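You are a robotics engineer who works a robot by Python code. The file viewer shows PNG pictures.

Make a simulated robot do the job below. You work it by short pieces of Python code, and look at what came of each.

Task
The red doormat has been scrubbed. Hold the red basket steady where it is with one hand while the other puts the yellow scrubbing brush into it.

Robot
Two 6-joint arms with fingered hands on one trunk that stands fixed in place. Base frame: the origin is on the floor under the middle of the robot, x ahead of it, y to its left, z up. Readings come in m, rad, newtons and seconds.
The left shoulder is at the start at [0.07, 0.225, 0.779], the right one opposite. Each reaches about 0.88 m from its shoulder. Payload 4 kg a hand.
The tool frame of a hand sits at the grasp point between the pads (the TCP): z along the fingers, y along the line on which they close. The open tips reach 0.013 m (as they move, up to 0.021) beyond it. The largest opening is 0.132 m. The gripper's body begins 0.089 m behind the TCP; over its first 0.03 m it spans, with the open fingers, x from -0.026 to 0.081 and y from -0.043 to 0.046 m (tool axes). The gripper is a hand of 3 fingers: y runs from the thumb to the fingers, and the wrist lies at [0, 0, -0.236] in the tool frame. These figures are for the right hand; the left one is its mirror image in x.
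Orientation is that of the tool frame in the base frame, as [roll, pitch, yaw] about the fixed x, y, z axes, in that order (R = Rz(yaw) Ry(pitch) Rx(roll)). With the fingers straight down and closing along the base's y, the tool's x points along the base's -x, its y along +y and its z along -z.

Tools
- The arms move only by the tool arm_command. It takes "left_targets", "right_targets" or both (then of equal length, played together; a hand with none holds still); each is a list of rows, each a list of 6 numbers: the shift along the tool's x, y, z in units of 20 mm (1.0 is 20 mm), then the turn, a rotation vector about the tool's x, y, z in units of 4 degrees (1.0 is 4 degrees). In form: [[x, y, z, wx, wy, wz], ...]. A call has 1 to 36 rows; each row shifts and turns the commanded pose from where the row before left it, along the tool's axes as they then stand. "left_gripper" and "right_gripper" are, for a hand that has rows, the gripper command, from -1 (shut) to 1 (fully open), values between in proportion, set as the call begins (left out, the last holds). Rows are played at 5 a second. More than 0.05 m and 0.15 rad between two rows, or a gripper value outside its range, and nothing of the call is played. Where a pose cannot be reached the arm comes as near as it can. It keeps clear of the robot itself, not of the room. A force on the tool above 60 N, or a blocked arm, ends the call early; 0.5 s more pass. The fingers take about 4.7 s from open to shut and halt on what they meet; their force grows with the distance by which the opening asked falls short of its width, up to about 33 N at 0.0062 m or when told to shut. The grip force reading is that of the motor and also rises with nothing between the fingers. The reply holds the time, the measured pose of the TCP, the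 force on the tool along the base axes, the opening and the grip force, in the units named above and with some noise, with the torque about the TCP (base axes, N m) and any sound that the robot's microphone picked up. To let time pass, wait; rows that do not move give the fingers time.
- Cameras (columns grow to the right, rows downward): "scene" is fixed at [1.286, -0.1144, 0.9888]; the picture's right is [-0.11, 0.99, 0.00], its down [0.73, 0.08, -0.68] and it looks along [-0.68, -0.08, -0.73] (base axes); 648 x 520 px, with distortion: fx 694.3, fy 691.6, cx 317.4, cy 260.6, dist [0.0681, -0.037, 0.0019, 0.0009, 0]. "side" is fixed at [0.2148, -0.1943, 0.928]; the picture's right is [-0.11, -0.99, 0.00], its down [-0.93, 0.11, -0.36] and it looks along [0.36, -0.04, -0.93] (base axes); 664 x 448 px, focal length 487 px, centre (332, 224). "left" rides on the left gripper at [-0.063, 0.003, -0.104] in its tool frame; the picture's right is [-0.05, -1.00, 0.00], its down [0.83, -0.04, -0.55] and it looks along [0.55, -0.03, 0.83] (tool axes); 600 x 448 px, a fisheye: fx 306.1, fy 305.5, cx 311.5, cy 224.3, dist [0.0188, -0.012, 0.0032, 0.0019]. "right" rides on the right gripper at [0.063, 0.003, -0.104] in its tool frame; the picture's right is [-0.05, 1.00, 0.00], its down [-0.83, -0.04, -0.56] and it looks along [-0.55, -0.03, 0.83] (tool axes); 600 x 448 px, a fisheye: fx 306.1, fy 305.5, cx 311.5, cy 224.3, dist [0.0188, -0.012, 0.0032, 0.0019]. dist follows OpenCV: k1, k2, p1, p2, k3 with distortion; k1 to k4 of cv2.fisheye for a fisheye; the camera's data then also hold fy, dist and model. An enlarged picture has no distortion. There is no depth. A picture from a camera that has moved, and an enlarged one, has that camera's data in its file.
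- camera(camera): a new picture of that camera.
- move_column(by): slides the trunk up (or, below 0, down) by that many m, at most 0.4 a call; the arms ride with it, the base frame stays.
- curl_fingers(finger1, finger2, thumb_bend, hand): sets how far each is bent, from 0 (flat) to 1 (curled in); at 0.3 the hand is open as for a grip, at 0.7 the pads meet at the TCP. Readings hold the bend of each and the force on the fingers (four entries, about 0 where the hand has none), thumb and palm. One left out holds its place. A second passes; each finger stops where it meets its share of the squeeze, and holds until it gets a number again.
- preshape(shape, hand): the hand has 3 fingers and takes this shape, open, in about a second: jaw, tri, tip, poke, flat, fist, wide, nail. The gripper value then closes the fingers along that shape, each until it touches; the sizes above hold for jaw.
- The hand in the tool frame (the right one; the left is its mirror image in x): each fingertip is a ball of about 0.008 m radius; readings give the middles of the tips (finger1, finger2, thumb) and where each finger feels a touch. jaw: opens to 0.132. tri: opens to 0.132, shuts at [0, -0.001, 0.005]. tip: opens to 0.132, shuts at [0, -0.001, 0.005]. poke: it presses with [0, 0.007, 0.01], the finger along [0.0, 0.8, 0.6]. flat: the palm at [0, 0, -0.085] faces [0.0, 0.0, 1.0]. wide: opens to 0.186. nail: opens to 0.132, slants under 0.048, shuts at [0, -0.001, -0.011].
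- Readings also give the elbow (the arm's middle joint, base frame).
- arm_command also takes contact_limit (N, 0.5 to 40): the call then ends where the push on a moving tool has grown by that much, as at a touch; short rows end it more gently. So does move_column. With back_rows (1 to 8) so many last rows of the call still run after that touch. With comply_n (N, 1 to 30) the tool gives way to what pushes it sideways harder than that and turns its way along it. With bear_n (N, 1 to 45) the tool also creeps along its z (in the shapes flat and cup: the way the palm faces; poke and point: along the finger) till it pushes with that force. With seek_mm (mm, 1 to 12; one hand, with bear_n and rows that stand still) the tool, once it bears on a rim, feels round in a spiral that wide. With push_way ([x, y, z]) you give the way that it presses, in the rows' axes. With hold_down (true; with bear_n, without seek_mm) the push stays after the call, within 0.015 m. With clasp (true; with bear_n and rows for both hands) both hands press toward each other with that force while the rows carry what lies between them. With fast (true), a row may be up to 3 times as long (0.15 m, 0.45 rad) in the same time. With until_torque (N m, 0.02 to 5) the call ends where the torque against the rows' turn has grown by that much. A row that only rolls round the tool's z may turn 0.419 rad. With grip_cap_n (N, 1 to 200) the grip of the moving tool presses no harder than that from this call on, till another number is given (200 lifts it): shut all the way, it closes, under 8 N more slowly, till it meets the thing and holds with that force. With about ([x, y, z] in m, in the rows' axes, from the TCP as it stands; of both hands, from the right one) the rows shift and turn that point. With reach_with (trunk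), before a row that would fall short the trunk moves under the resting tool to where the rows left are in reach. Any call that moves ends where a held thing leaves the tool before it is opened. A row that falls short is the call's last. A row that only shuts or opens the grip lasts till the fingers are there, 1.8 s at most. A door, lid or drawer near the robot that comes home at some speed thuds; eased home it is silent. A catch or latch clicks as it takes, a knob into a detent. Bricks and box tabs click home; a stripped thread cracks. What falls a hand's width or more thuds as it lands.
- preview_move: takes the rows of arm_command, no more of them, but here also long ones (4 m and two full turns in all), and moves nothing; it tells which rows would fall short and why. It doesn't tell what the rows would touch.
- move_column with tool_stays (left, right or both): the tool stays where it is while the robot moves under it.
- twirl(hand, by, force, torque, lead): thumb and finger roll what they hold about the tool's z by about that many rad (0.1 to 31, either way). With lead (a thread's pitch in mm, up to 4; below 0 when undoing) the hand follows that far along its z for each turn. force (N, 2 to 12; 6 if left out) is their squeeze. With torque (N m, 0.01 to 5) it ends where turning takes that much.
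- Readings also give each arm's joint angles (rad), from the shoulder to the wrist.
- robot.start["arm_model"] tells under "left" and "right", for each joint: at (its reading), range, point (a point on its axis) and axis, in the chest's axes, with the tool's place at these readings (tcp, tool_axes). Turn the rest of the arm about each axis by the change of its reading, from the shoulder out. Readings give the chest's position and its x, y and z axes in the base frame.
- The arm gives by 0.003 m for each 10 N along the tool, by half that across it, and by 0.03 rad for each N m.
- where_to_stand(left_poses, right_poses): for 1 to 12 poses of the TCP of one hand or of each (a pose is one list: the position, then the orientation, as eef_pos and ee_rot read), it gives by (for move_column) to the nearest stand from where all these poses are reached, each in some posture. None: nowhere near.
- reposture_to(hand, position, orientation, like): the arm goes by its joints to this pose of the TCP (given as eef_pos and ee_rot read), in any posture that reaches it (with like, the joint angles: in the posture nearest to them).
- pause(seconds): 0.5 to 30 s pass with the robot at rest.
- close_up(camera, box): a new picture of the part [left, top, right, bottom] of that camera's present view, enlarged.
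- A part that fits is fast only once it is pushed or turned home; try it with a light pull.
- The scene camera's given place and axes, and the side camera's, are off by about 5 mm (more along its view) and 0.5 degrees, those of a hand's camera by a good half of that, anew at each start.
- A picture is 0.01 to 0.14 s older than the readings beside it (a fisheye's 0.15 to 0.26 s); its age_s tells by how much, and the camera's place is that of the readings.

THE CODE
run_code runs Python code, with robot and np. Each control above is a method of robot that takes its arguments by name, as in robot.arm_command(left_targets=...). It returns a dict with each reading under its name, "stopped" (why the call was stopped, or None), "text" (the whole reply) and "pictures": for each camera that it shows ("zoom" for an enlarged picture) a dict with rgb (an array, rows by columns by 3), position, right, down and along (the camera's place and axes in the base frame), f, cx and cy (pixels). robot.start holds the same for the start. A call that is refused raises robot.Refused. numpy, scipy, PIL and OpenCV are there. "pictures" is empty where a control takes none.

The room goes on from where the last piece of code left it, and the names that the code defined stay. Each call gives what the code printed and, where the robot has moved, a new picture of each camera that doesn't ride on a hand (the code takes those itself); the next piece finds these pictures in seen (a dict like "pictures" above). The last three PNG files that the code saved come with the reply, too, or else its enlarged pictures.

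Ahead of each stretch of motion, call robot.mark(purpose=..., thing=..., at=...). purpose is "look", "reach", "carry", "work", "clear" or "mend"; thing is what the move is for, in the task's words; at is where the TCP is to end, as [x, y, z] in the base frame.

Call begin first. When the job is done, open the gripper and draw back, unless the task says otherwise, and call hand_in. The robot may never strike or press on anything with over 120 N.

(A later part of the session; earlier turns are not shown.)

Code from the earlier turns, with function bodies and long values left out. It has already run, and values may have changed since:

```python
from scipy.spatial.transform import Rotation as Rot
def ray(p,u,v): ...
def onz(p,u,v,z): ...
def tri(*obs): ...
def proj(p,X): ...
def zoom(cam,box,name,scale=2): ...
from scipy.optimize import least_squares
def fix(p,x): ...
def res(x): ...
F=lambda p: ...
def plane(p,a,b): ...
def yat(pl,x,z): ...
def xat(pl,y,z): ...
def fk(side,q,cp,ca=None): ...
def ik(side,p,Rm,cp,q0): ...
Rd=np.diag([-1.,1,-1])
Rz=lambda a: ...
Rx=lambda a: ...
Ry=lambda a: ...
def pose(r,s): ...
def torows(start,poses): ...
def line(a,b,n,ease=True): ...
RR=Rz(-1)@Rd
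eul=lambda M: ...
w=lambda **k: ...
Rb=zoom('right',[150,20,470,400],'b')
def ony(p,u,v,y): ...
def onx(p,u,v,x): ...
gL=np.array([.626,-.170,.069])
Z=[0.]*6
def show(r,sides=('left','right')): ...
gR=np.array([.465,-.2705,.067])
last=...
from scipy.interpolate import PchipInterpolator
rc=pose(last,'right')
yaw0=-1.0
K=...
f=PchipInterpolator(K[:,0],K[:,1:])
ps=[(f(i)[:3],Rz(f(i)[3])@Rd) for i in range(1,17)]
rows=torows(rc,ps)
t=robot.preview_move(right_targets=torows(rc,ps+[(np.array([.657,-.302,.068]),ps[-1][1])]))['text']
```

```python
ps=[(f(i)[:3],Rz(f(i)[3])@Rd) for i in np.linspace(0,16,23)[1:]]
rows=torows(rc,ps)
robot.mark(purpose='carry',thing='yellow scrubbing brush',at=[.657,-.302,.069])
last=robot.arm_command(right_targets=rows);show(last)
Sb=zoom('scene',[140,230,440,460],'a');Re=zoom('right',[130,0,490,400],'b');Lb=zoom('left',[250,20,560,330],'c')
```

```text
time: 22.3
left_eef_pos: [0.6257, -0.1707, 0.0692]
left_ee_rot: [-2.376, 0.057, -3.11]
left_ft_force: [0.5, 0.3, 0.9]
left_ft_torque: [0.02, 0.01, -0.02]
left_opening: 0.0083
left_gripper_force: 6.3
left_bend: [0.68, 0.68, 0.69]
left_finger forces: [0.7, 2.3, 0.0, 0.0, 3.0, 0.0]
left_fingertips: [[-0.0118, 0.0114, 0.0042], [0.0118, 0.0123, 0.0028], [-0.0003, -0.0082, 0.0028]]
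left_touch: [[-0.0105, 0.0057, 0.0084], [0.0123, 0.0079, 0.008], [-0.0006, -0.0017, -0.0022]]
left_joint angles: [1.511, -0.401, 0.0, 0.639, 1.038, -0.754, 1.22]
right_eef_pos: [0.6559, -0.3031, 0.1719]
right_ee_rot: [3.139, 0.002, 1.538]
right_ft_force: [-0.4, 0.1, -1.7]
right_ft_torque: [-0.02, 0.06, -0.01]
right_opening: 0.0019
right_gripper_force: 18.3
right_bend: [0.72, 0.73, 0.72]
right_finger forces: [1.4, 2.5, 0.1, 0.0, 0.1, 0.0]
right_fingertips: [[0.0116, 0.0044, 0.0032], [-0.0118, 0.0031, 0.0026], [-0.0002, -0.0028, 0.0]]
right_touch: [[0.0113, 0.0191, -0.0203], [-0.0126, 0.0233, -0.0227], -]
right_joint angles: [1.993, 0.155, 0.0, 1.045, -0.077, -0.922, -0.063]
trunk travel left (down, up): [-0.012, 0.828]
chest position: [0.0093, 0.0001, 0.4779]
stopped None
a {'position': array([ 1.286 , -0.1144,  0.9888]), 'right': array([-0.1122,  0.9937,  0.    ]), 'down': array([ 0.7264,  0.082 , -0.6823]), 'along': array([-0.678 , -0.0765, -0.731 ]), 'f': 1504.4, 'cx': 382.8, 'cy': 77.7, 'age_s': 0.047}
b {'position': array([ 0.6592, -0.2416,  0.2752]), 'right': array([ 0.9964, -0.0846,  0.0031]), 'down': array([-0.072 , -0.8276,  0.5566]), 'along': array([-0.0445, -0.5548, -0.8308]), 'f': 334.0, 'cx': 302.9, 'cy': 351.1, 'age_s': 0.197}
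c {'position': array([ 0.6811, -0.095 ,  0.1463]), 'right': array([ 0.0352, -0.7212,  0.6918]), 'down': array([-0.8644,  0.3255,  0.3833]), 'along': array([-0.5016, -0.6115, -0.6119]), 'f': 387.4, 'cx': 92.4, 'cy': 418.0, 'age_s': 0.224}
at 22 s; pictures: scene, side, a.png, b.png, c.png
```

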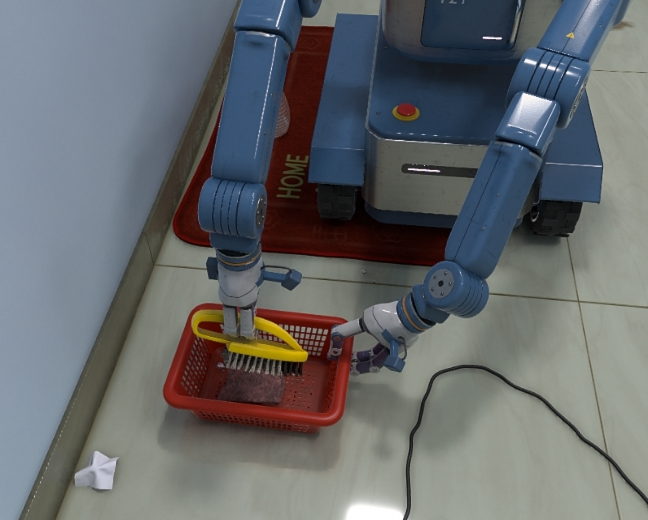

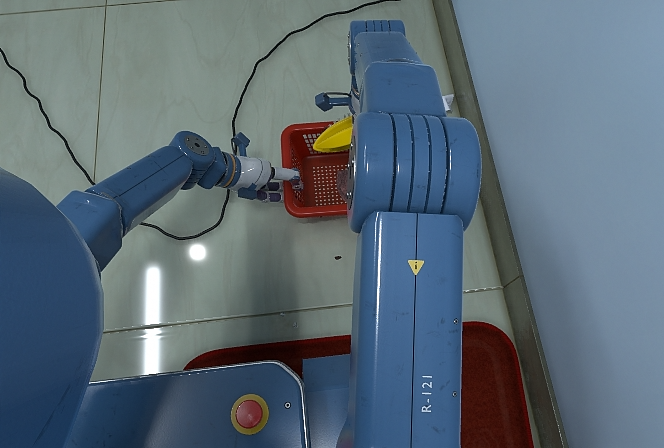

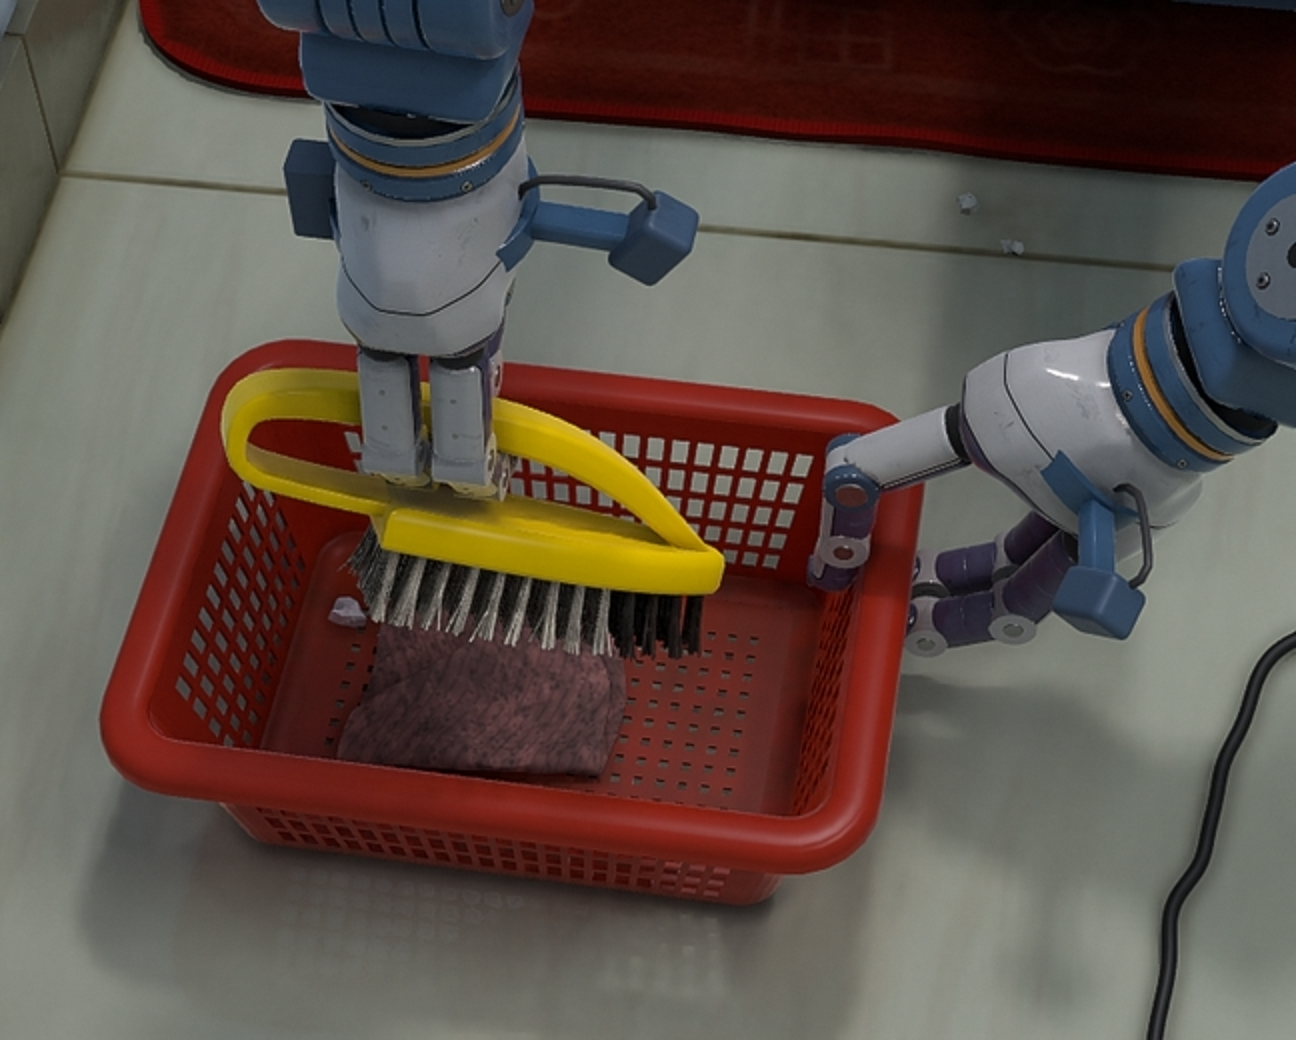

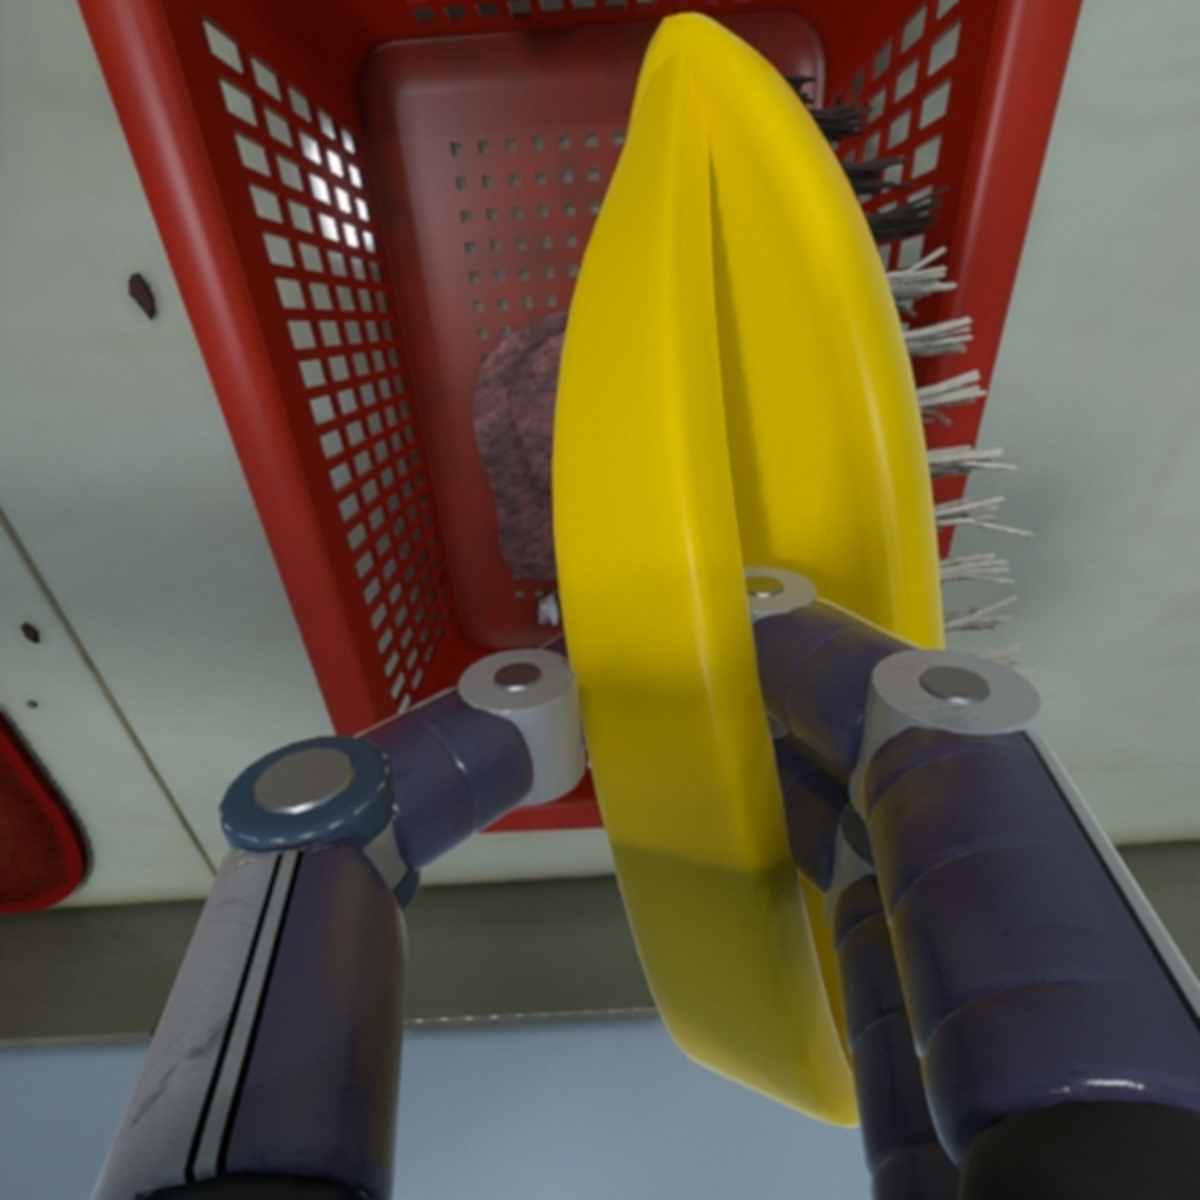

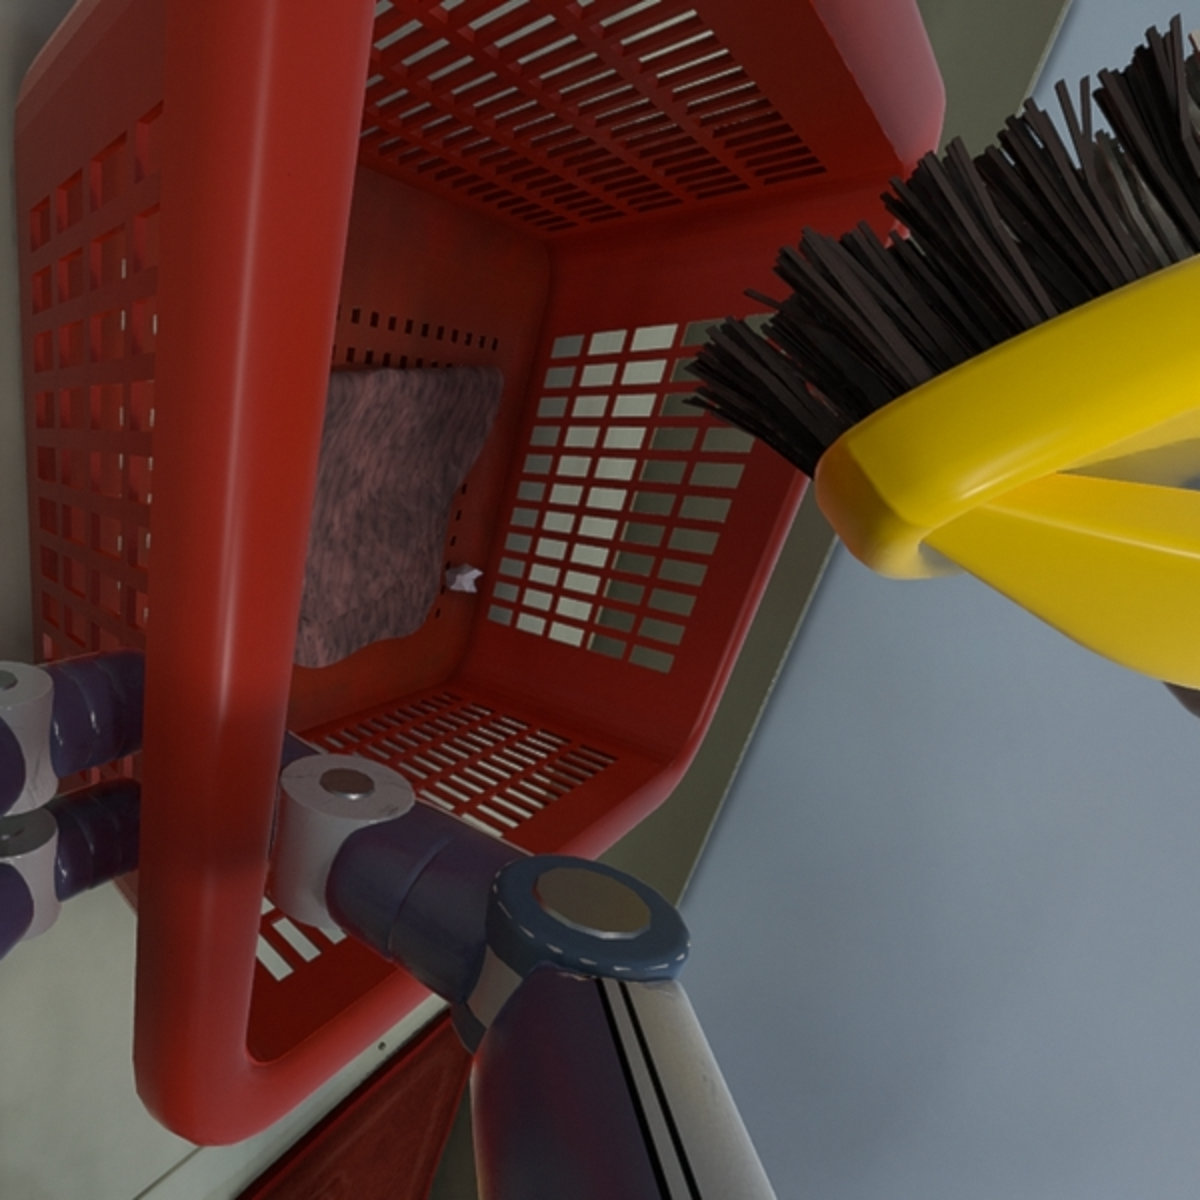

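```python
# brush model in its original base coordinates
def dense(P,n=200):
    P=np.array(P);t=np.linspace(0,len(P)-1,n);return PchipInterpolator(range(len(P)),P)(t)
topL=dense([[.5394,-.2563,.066],[.5085,-.2567,.071],[.4757,-.2572,.0725],[.4465,-.2581,.0705],[.425,-.2597,.0655],[.4028,-.2623,.054],[.3821,-.2656,.040]])
lowL=dense([[.5237,-.256,.059],[.5,-.2565,.0605],[.472,-.257,.061],[.453,-.2577,.060],[.425,-.2597,.054],[.403,-.262,.043]])
botL=dense([[.4965,-.2450,.025],[.4704,-.2435,.025],[.4437,-.2427,.025],[.4186,-.2453,.025],[.3948,-.2527,.025],[.372,-.268,.025]])
FS=F(Sb)
obs=[(FS,(384,549),[.4965,-.245,.025]),(FS,(392,512),[.4965,-.246,.039]),(FS,(719,588),[.372,-.268,.025]),(Lb,(828,455),[.3715,-.270,.025]),(Lb,(935,535),[.379,-.27,.039]),(Re,(682,52),[.379,-.269,.039]),(FS,(706,547),[.379,-.269,.039])]
curves=[(Re,topL,[(675,200),(672,350),(685,520),(712,720),(740,880)]),(Re,lowL,[(715,300),(735,520),(760,700),(790,860)]),(Re,botL,[(800,100),(880,260),(925,450),(942,620)]),(FS,botL,[(450,564),(550,582),(650,594)])]
c0=np.array([.466,-.271,.04])
def T(x,P):return (np.atleast_2d(P)-c0)@(Rot.from_rotvec(x[3:]).as_matrix()@Rz(-90.7)).T+x[:3]
def r(x):
    o=[]
    for p,uv,P in obs:
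        a,d=ray(p,*uv);o+=list(np.cross(d,T(x,P)[0]-a))
    for p,Cv,uvs in curves:
        W=T(x,Cv)
        for uv in uvs:
            a,d=ray(p,*uv);o.append(np.linalg.norm(np.cross(d,W-a),axis=1).min())
    return np.array(o)*1000
s=least_squares(r,[.675,-.303,.17,0,-.6,0],diff_step=1e-3,x_scale=[.01]*3+[.1]*3);xb=s.x
print(xb[:3],np.degrees(xb[3:]),s.fun.round(1))
key=dict(tip=[.371,-.27,.03],tipbr=[.372,-.27,0],loop=[.549,-.272,.052],brLback=[.497,-.24,0],brRback=[.497,-.302,0],brLmid=[.43,-.24,0],brRmid=[.43,-.30,0],handle=[.466,-.271,.066])
for k,v in key.items():print(k,T(xb,v)[0])
```

```text
[ 0.6802 -0.2982  0.166 ] [-15.4652 -39.7597  14.7778] [-2.4 -0.1  1.7 -2.5  1.4  1.5  0.5 -0.6 -0.3  1.7 -0.2  1.   0.6 -0.  -0.1  1.4  2.3  0.5  1.1  0.  -0.8  0.7  0.8  0.3  0.6  1.7  0.3  0.4  0.4  0.5  1.
  1.   0.4  0.8  0.6  0.7  0.9]
tip [ 0.6748 -0.2104  0.1288]
tipbr [ 0.6946 -0.216   0.107 ]
loop [ 0.6827 -0.3744  0.2008]
brLback [ 0.7336 -0.324   0.1649]
brRback [ 0.6876 -0.3432  0.128 ]
brLmid [ 0.7246 -0.2612  0.1434]
brRmid [ 0.6801 -0.2797  0.1077]
handle [ 0.6631 -0.2941  0.1851]
at 22 s; pictures: none, as the robot has not moved
```

```python
rc=pose(last,'right');RP=Rz(-91.7)@Rd
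K=np.array([[0,*rc[0]],[2,.646,-.303,.160],[5,.628,-.303,.118],[8,.623,-.303,.083]])
f=PchipInterpolator(K[:,0],K[:,1:]);ps=[(f(i),RP) for i in np.linspace(0,8,10)[1:]]
robot.mark(purpose='carry',thing='yellow scrubbing brush',at=[.623,-.303,.061])
last=robot.arm_command(right_targets=torows(rc,ps))
print(last['right_eef_pos'],last['right_ft_force'],last['right_finger forces'],last['left_ft_force'],last['stopped'])
if last['stopped'] is None and np.linalg.norm(last['right_ft_force'])<4:
    rc=pose(last,'right')
    last=robot.arm_command(right_targets=torows(rc,line(rc,(np.array([.623,-.303,.061]),RP),6,ease=False)),contact_limit=3)
show(last)
Sb=zoom('scene',[140,230,440,460],'a');Re=zoom('right',[130,0,490,400],'b');Lb=zoom('left',[250,20,560,330],'c')
```

```text
[0.6226, -0.3023, 0.0825] [0.1, -0.5, -1.7] [1.5, 2.5, 0.0, 0.0, 0.1, 0.1] [0.0, 0.9, -0.4] None
time: 26.8
left_eef_pos: [0.6256, -0.1707, 0.0692]
left_ee_rot: [-2.376, 0.057, -3.11]
left_ft_force: [-0.1, -0.1, -0.1]
left_ft_torque: [0.08, -0.01, -0.02]
left_opening: 0.0083
left_gripper_force: 5.8
left_bend: [0.68, 0.68, 0.69]
left_finger forces: [0.7, 2.4, 0.1, 0.1, 3.1, 0.0]
left_fingertips: [[-0.0118, 0.0114, 0.0042], [0.0118, 0.0123, 0.0028], [-0.0003, -0.0082, 0.0028]]
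left_touch: [[-0.0109, 0.0057, 0.0078], [0.0115, 0.0066, 0.0081], [0.0006, -0.0019, -0.0017]]
left_joint angles: [1.511, -0.401, 0.0, 0.639, 1.037, -0.754, 1.22]
right_eef_pos: [0.6243, -0.3028, 0.0594]
right_ee_rot: [-3.137, 0.002, 1.547]
right_ft_force: [0.1, 0.3, -0.5]
right_ft_torque: [0.04, -0.02, 0.0]
right_opening: 0.0017
right_gripper_force: 18.0
right_bend: [0.73, 0.73, 0.73]
right_finger forces: [0.4, 1.4, 0.1, 0.0, 0.0, 0.0]
right_fingertips: [[0.0123, 0.0028, 0.0031], [-0.0118, 0.0031, 0.0026], [0.0001, -0.0026, 0.0007]]
right_touch: [[0.0116, 0.0187, -0.0231], [-0.0115, 0.0256, -0.0202], -]
right_joint angles: [1.81, 0.157, 0.0, 1.077, -0.052, -0.714, -0.089]
trunk travel left (down, up): [-0.012, 0.828]
chest position: [0.0093, 0.0001, 0.4779]
stopped None
a {'position': array([ 1.286 , -0.1144,  0.9888]), 'right': array([-0.1122,  0.9937,  0.    ]), 'down': array([ 0.7264,  0.082 , -0.6823]), 'along': array([-0.678 , -0.0765, -0.731 ]), 'f': 1504.4, 'cx': 382.8, 'cy': 77.7, 'age_s': 0.043}
b {'position': array([ 0.6285, -0.241 ,  0.1639]), 'right': array([ 0.9971, -0.0763, -0.0035]), 'down': array([-0.0615, -0.8293,  0.5554]), 'along': array([-0.0453, -0.5536, -0.8316]), 'f': 334.0, 'cx': 302.9, 'cy': 351.1, 'age_s': 0.193}
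c {'position': array([ 0.6811, -0.095 ,  0.1463]), 'right': array([ 0.0352, -0.7211,  0.6918]), 'down': array([-0.8644,  0.3255,  0.3832]), 'along': array([-0.5016, -0.6115, -0.6119]), 'f': 387.4, 'cx': 92.4, 'cy': 418.0, 'age_s': 0.253}
at 27 s; pictures: scene, side, a.png, b.png, c.png
```

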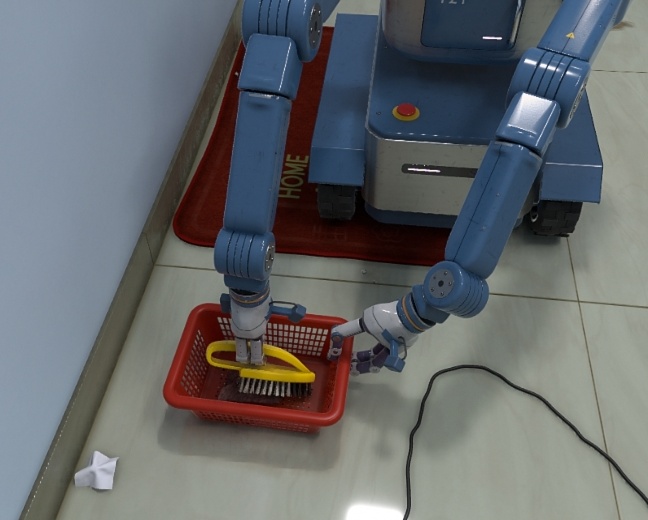

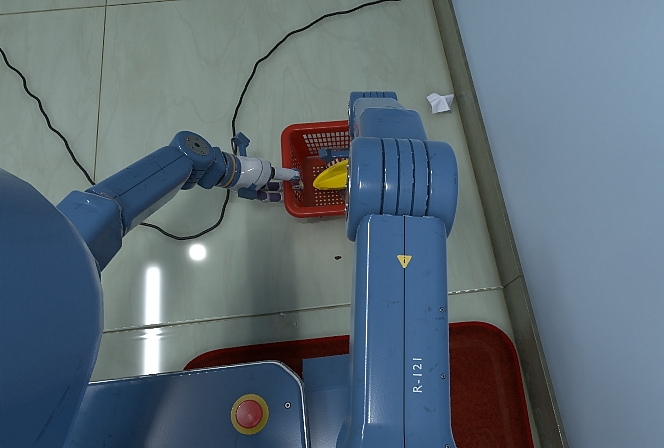

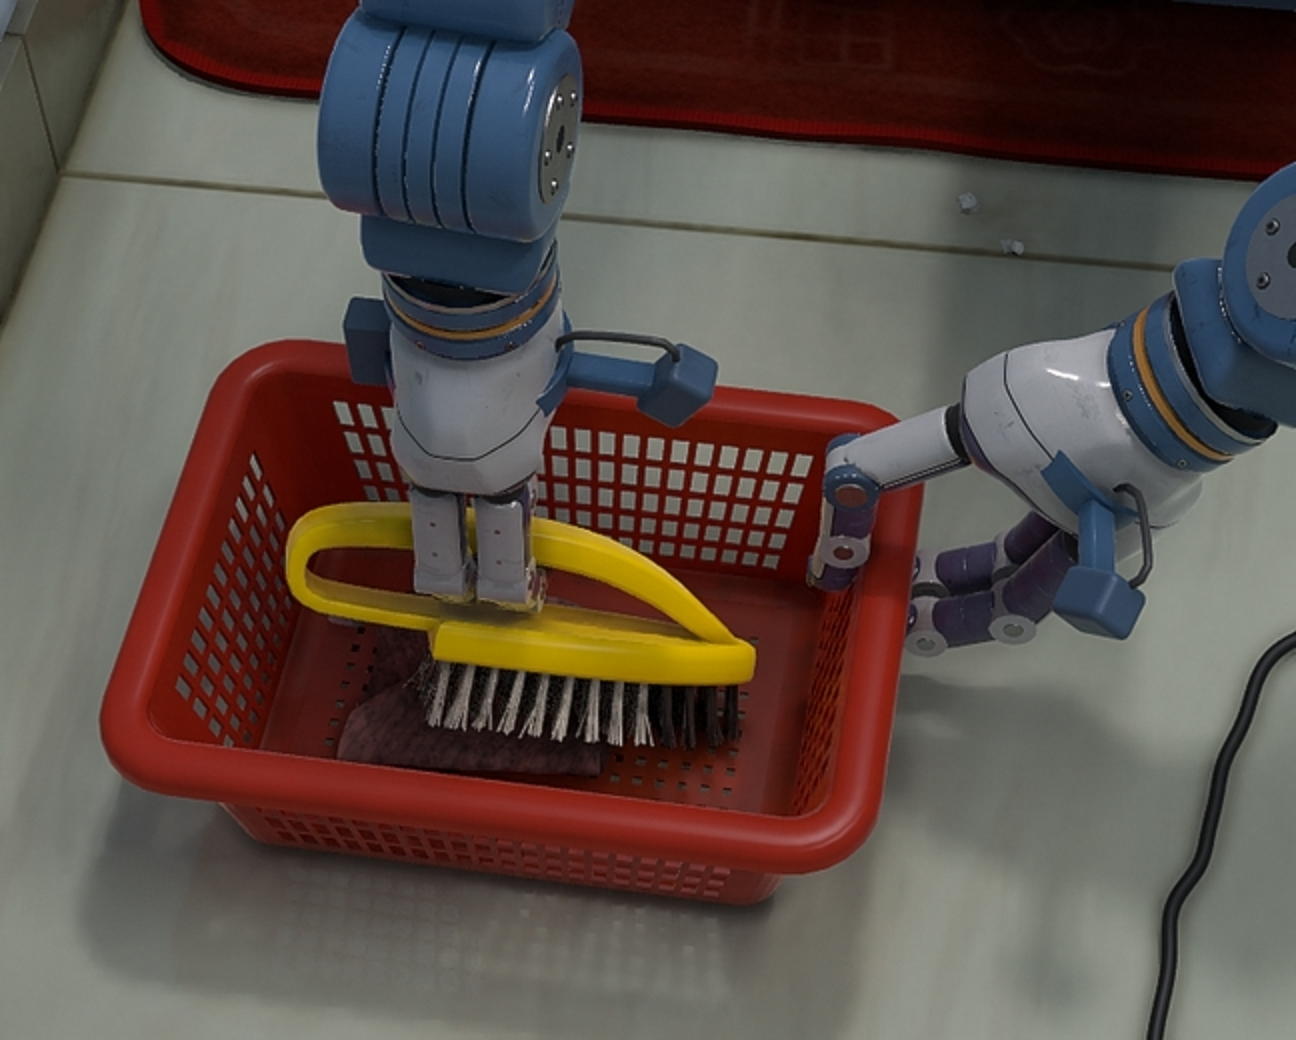

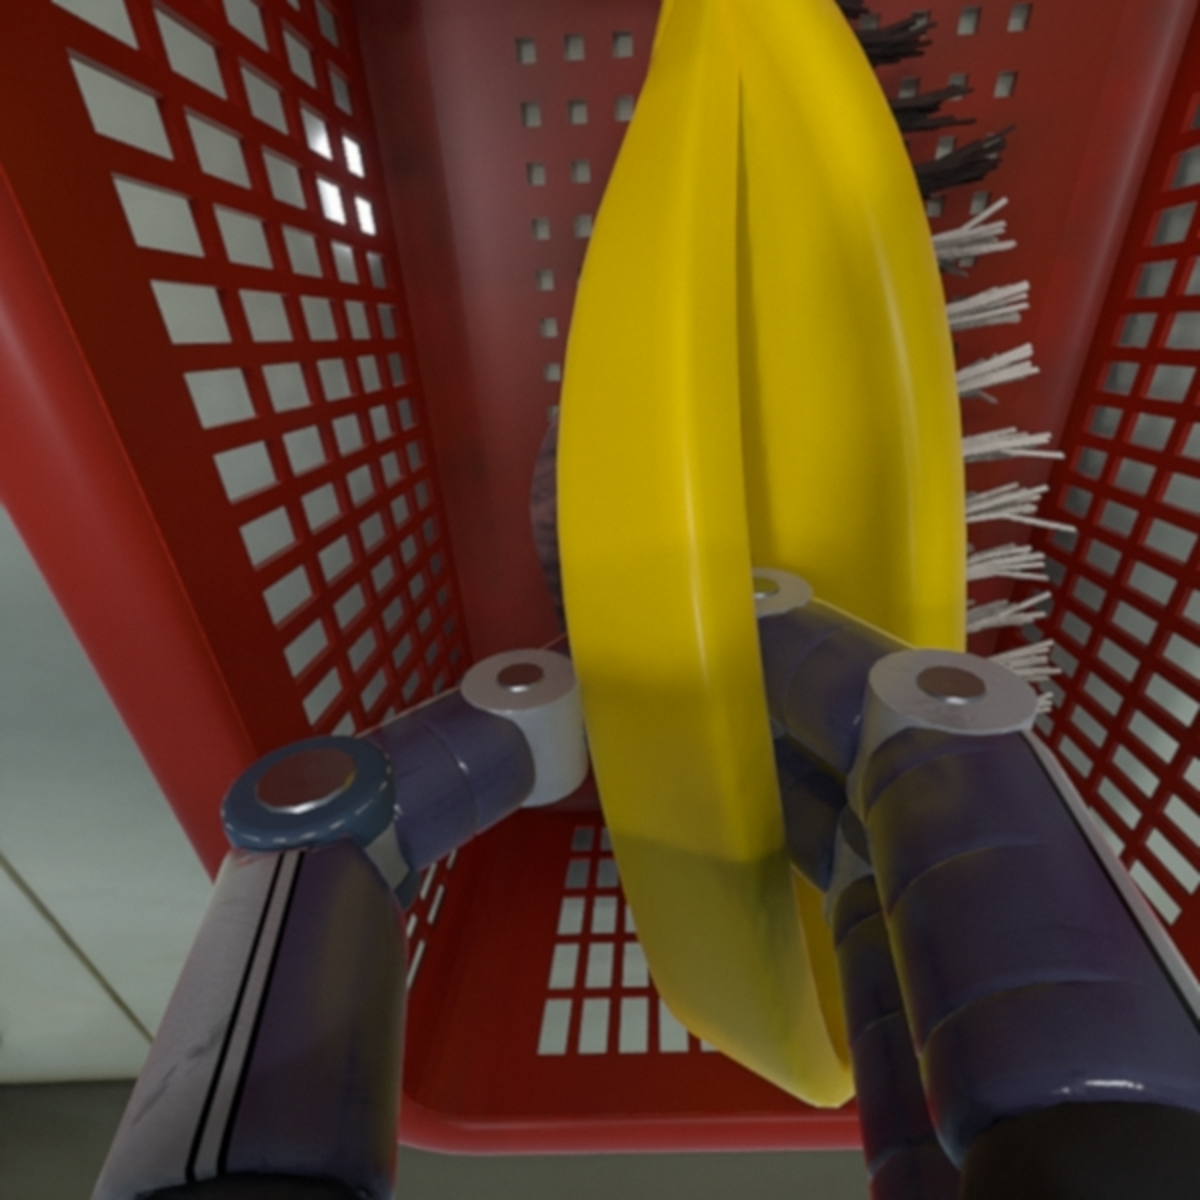

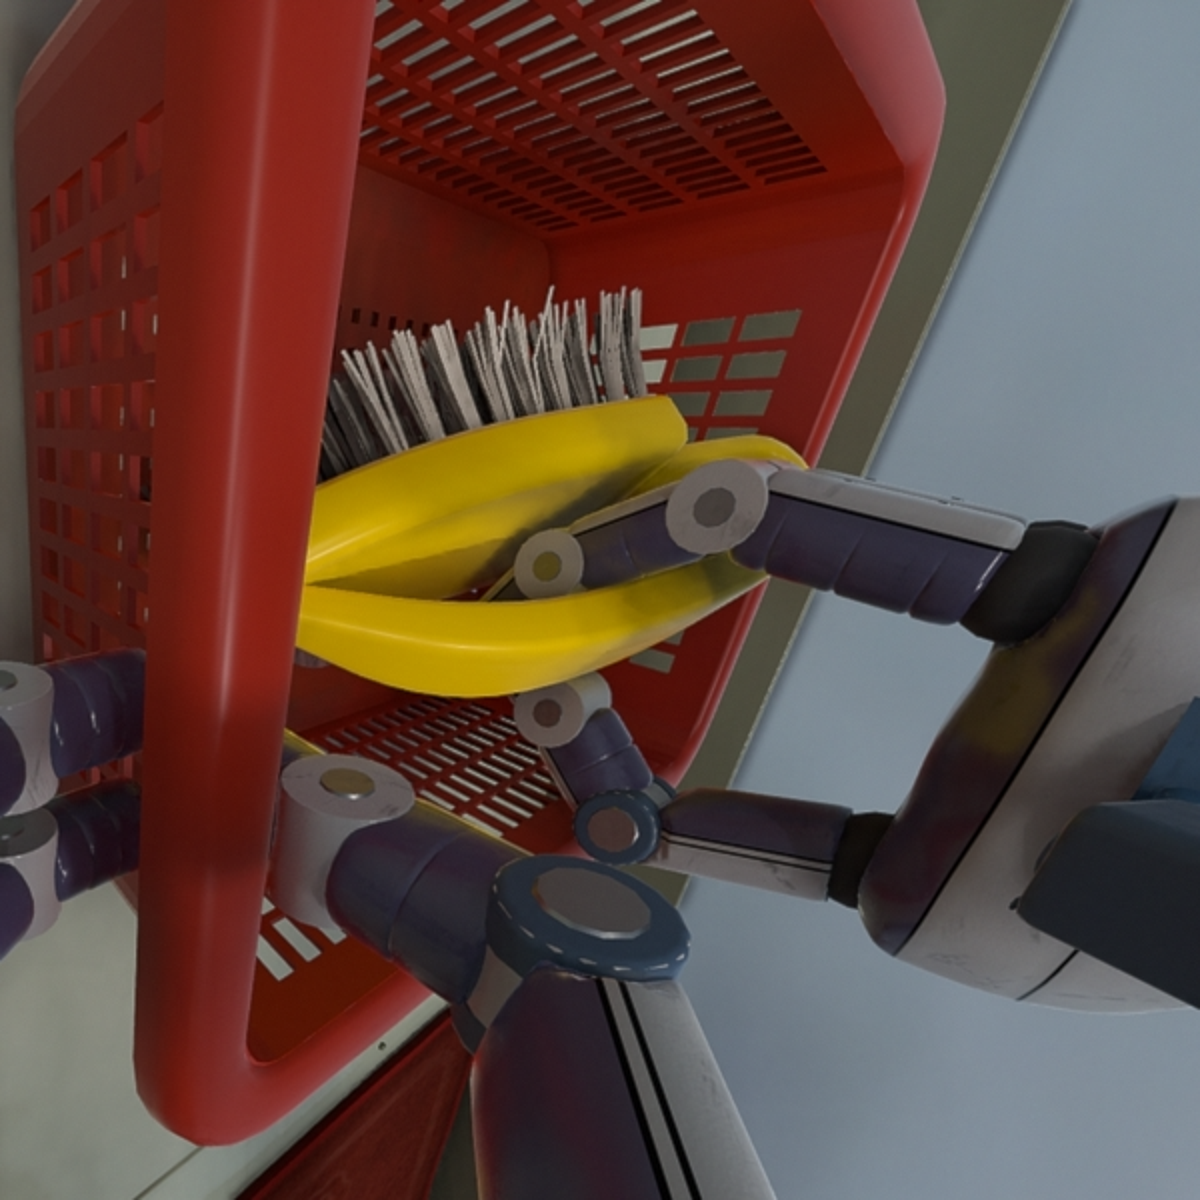

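```python
rc=pose(last,'right');e=np.array([.668,-.303,.066])
robot.mark(purpose='carry',thing='yellow scrubbing brush',at=[float(v) for v in e])
last=robot.arm_command(right_targets=torows(rc,line(rc,(e,RP),11,ease=False)),right_gripper=-.08,contact_limit=6)
show(last)
Sb=zoom('scene',[140,230,440,460],'a');Re=zoom('right',[130,0,490,400],'b');Lb=zoom('left',[250,20,560,330],'c')
```

```text
time: 29.7
left_eef_pos: [0.6259, -0.1708, 0.0694]
left_ee_rot: [-2.378, 0.057, -3.108]
left_ft_force: [1.0, -1.2, 0.1]
left_ft_torque: [0.11, -0.02, 0.04]
left_opening: 0.0082
left_gripper_force: 6.1
left_bend: [0.68, 0.69, 0.69]
left_finger forces: [2.7, 0.6, 0.0, 0.0, 4.3, 0.0]
left_fingertips: [[-0.0118, 0.0114, 0.0042], [0.0126, 0.0112, 0.0035], [0.0, -0.0087, 0.0023]]
left_touch: [[-0.0126, 0.0077, 0.0099], [0.0108, 0.0043, 0.0074], [0.0014, -0.001, -0.0017]]
left_joint angles: [1.513, -0.401, 0.0, 0.639, 1.037, -0.752, 1.222]
right_eef_pos: [0.6673, -0.3048, 0.0668]
right_ee_rot: [3.137, -0.002, 1.54]
right_ft_force: [-1.3, 0.8, 2.0]
right_ft_torque: [0.0, -0.04, 0.01]
right_opening: 0.0597
right_gripper_force: 0.1
right_bend: [0.52, 0.52, 0.52]
right_finger forces: [1.7, 0.1, 0.1, 0.0, 0.0, 0.0]
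right_fingertips: [[0.0125, 0.0369, 0.0044], [-0.0121, 0.038, 0.0045], [-0.0001, -0.0392, 0.0035]]
right_touch: [[0.013, 0.0474, 0.0067], -, -]
right_joint angles: [1.681, 0.138, 0.0, 0.756, -0.014, -0.902, -0.099]
trunk travel left (down, up): [-0.012, 0.828]
chest position: [0.0092, 0.0002, 0.4779]
stopped None
a {'position': array([ 1.286 , -0.1144,  0.9888]), 'right': array([-0.1122,  0.9937,  0.    ]), 'down': array([ 0.7264,  0.082 , -0.6823]), 'along': array([-0.678 , -0.0765, -0.731 ]), 'f': 1504.4, 'cx': 382.8, 'cy': 77.7, 'age_s': 0.023}
b {'position': array([ 0.6708, -0.2418,  0.171 ]), 'right': array([ 0.9965, -0.0838,  0.0036]), 'down': array([-0.0718, -0.8304,  0.5525]), 'along': array([-0.0432, -0.5508, -0.8335]), 'f': 334.0, 'cx': 302.9, 'cy': 351.1, 'age_s': 0.173}
c {'position': array([ 0.6807, -0.0941,  0.1453]), 'right': array([ 0.0377, -0.7205,  0.6923]), 'down': array([-0.8643,  0.3242,  0.3845]), 'along': array([-0.5015, -0.6129, -0.6106]), 'f': 387.4, 'cx': 92.4, 'cy': 418.0, 'age_s': 0.233}
at 30 s; pictures: scene, side, a.png, b.png, c.png
```

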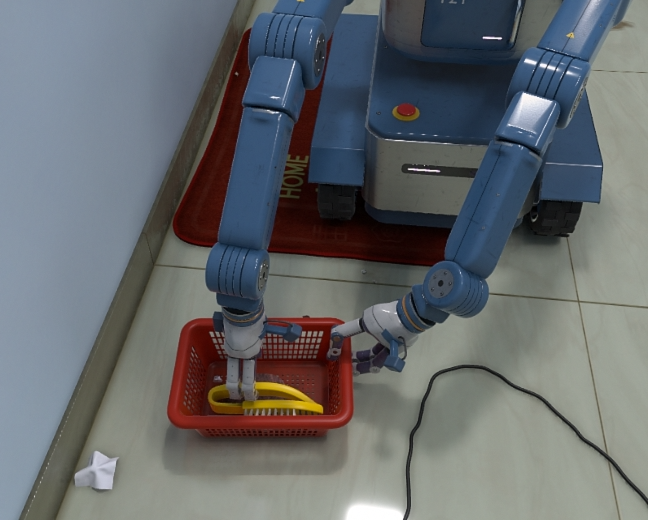

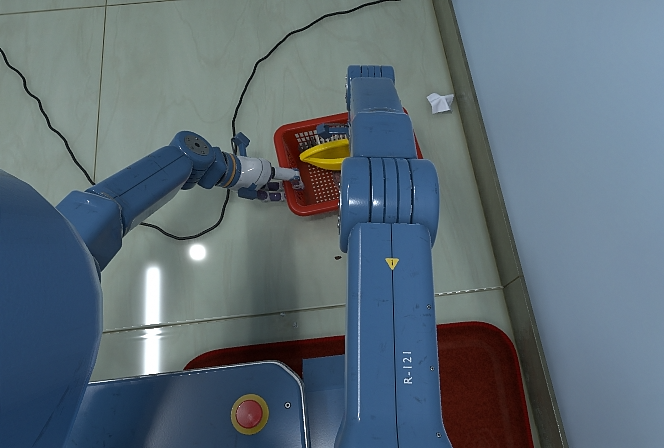

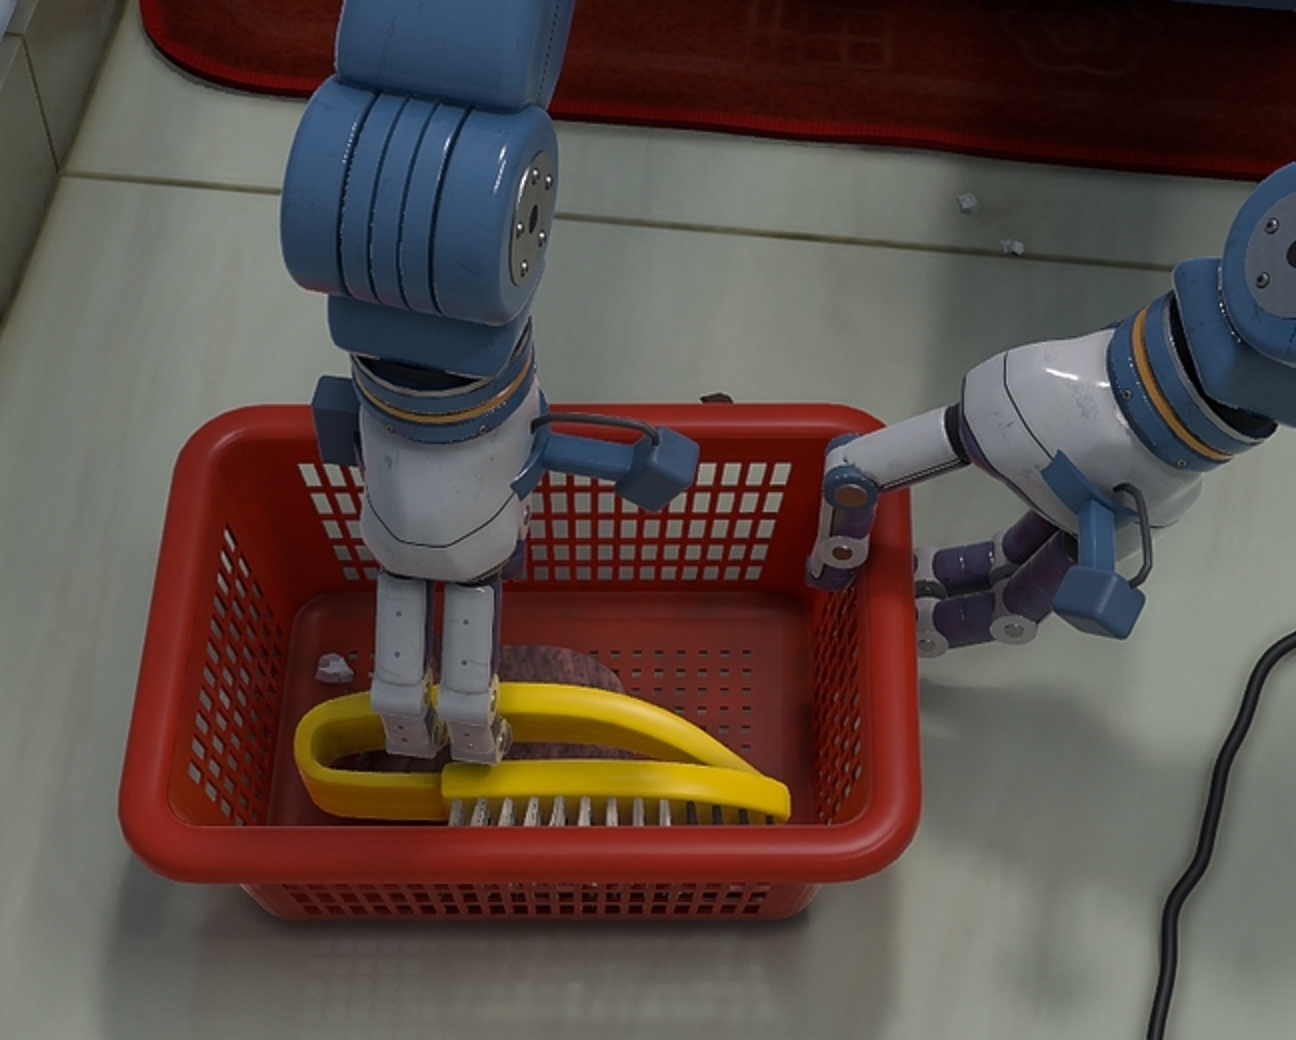

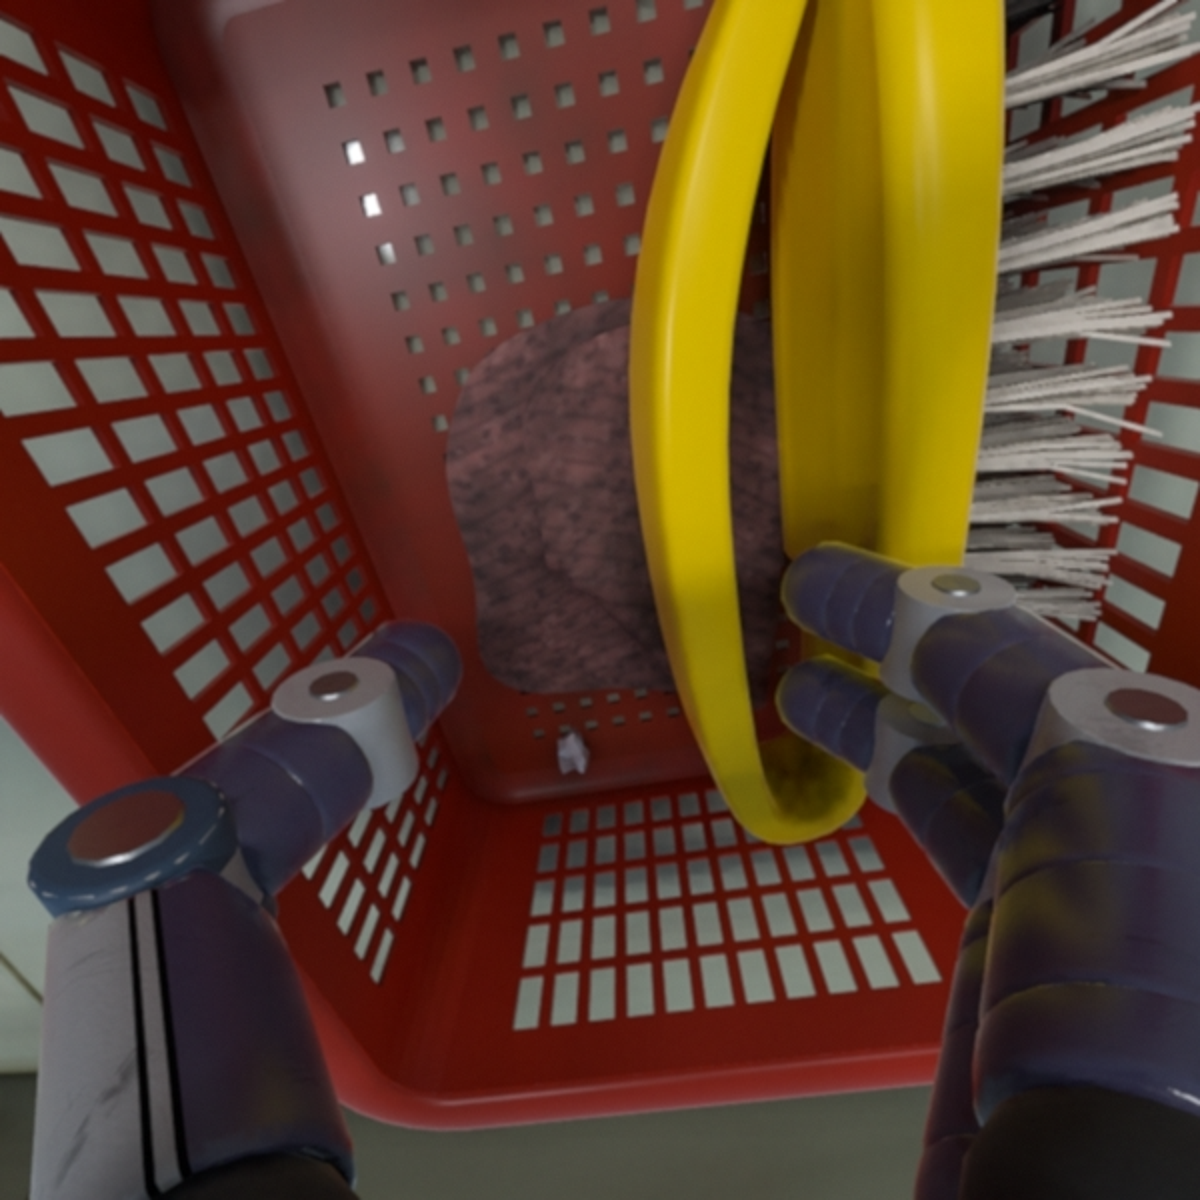

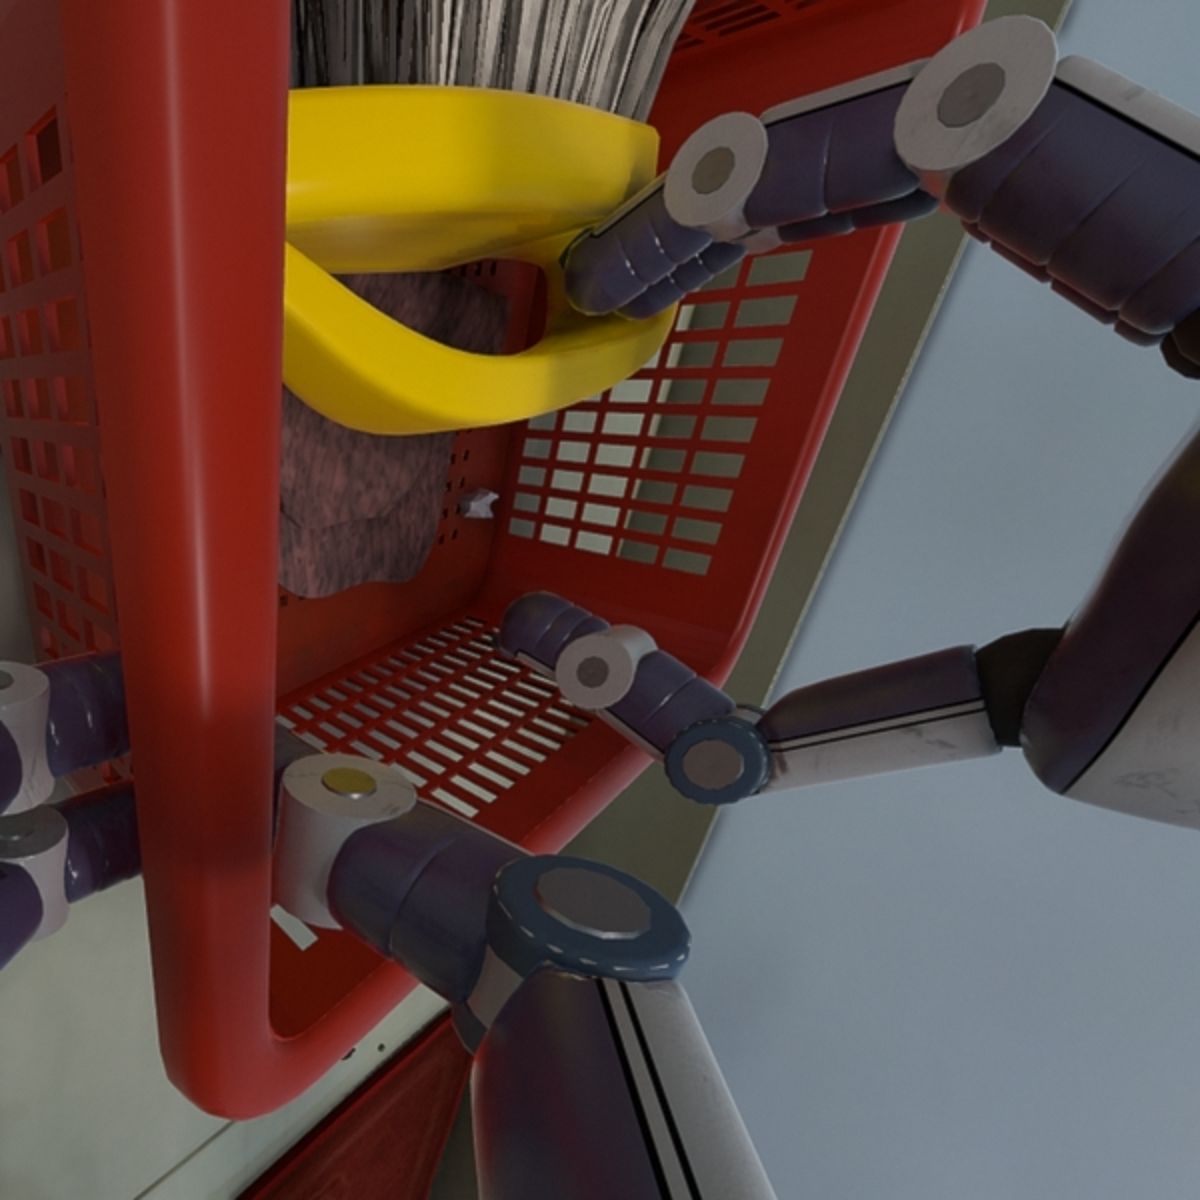

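```python
rc=pose(last,'right')
K=np.array([[0,*rc[0]],[2,.663,-.305,.075],[4,.660,-.305,.100],[7,.650,-.312,.170],[10,.635,-.325,.215]])
f=PchipInterpolator(K[:,0],K[:,1:]);ps=[(f(i),RP) for i in range(1,11)]
robot.mark(purpose='clear',thing='yellow scrubbing brush',at=[.635,-.325,.215])
last=robot.arm_command(right_targets=torows(rc,ps));show(last)
Sb=zoom('scene',[140,230,440,460],'a');Re=zoom('right',[130,0,490,330],'b');Lb=zoom('left',[250,20,560,330],'c')
```

```text
time: 32.3
left_eef_pos: [0.6258, -0.1705, 0.0694]
left_ee_rot: [-2.378, 0.057, -3.108]
left_ft_force: [0.2, 0.6, 0.9]
left_ft_torque: [0.08, 0.0, 0.03]
left_opening: 0.0064
left_gripper_force: 6.0
left_bend: [0.68, 0.69, 0.69]
left_finger forces: [3.9, 0.5, 0.0, 0.0, 4.5, 0.0]
left_fingertips: [[-0.0117, 0.0118, 0.005], [0.0122, 0.0102, 0.0037], [0.0, -0.0087, 0.0023]]
left_touch: [[-0.0128, 0.0078, 0.0105], [0.011, 0.0036, 0.0081], [0.0009, -0.012, -0.0172]]
left_joint angles: [1.513, -0.401, 0.0, 0.641, 1.038, -0.752, 1.222]
right_eef_pos: [0.6358, -0.322, 0.2159]
right_ee_rot: [-3.137, -0.002, 1.541]
right_ft_force: [-0.9, -0.1, -0.4]
right_ft_torque: [-0.01, 0.01, -0.01]
right_opening: 0.0603
right_gripper_force: 0.0
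right_bend: [0.51, 0.52, 0.52]
right_finger forces: [0.0, 0.0, 0.0, 0.0, 0.1, 0.0]
right_fingertips: [[0.0115, 0.0384, 0.005], [-0.0121, 0.038, 0.0045], [-0.0001, -0.0392, 0.0035]]
right_joint angles: [2.136, 0.209, 0.0, 1.173, -0.133, -0.942, -0.07]
trunk travel left (down, up): [-0.012, 0.828]
chest position: [0.0093, 0.0002, 0.4779]
stopped None
a {'position': array([ 1.286 , -0.1144,  0.9888]), 'right': array([-0.1122,  0.9937,  0.    ]), 'down': array([ 0.7264,  0.082 , -0.6823]), 'along': array([-0.678 , -0.0765, -0.731 ]), 'f': 1504.4, 'cx': 382.8, 'cy': 77.7, 'age_s': 0.035}
b {'position': array([ 0.642 , -0.261 ,  0.3198]), 'right': array([ 0.9965, -0.0839, -0.0037]), 'down': array([-0.0677, -0.8297,  0.5541]), 'along': array([-0.0495, -0.5519, -0.8325]), 'f': 357.2, 'cx': 303.2, 'cy': 414.6, 'age_s': 0.185}
c {'position': array([ 0.6806, -0.0939,  0.1452]), 'right': array([ 0.0384, -0.7209,  0.6919]), 'down': array([-0.8642,  0.3237,  0.3852]), 'along': array([-0.5017, -0.6128, -0.6106]), 'f': 387.4, 'cx': 92.4, 'cy': 418.0, 'age_s': 0.245}
at 32 s; pictures: scene, side, a.png, b.png, c.png
```

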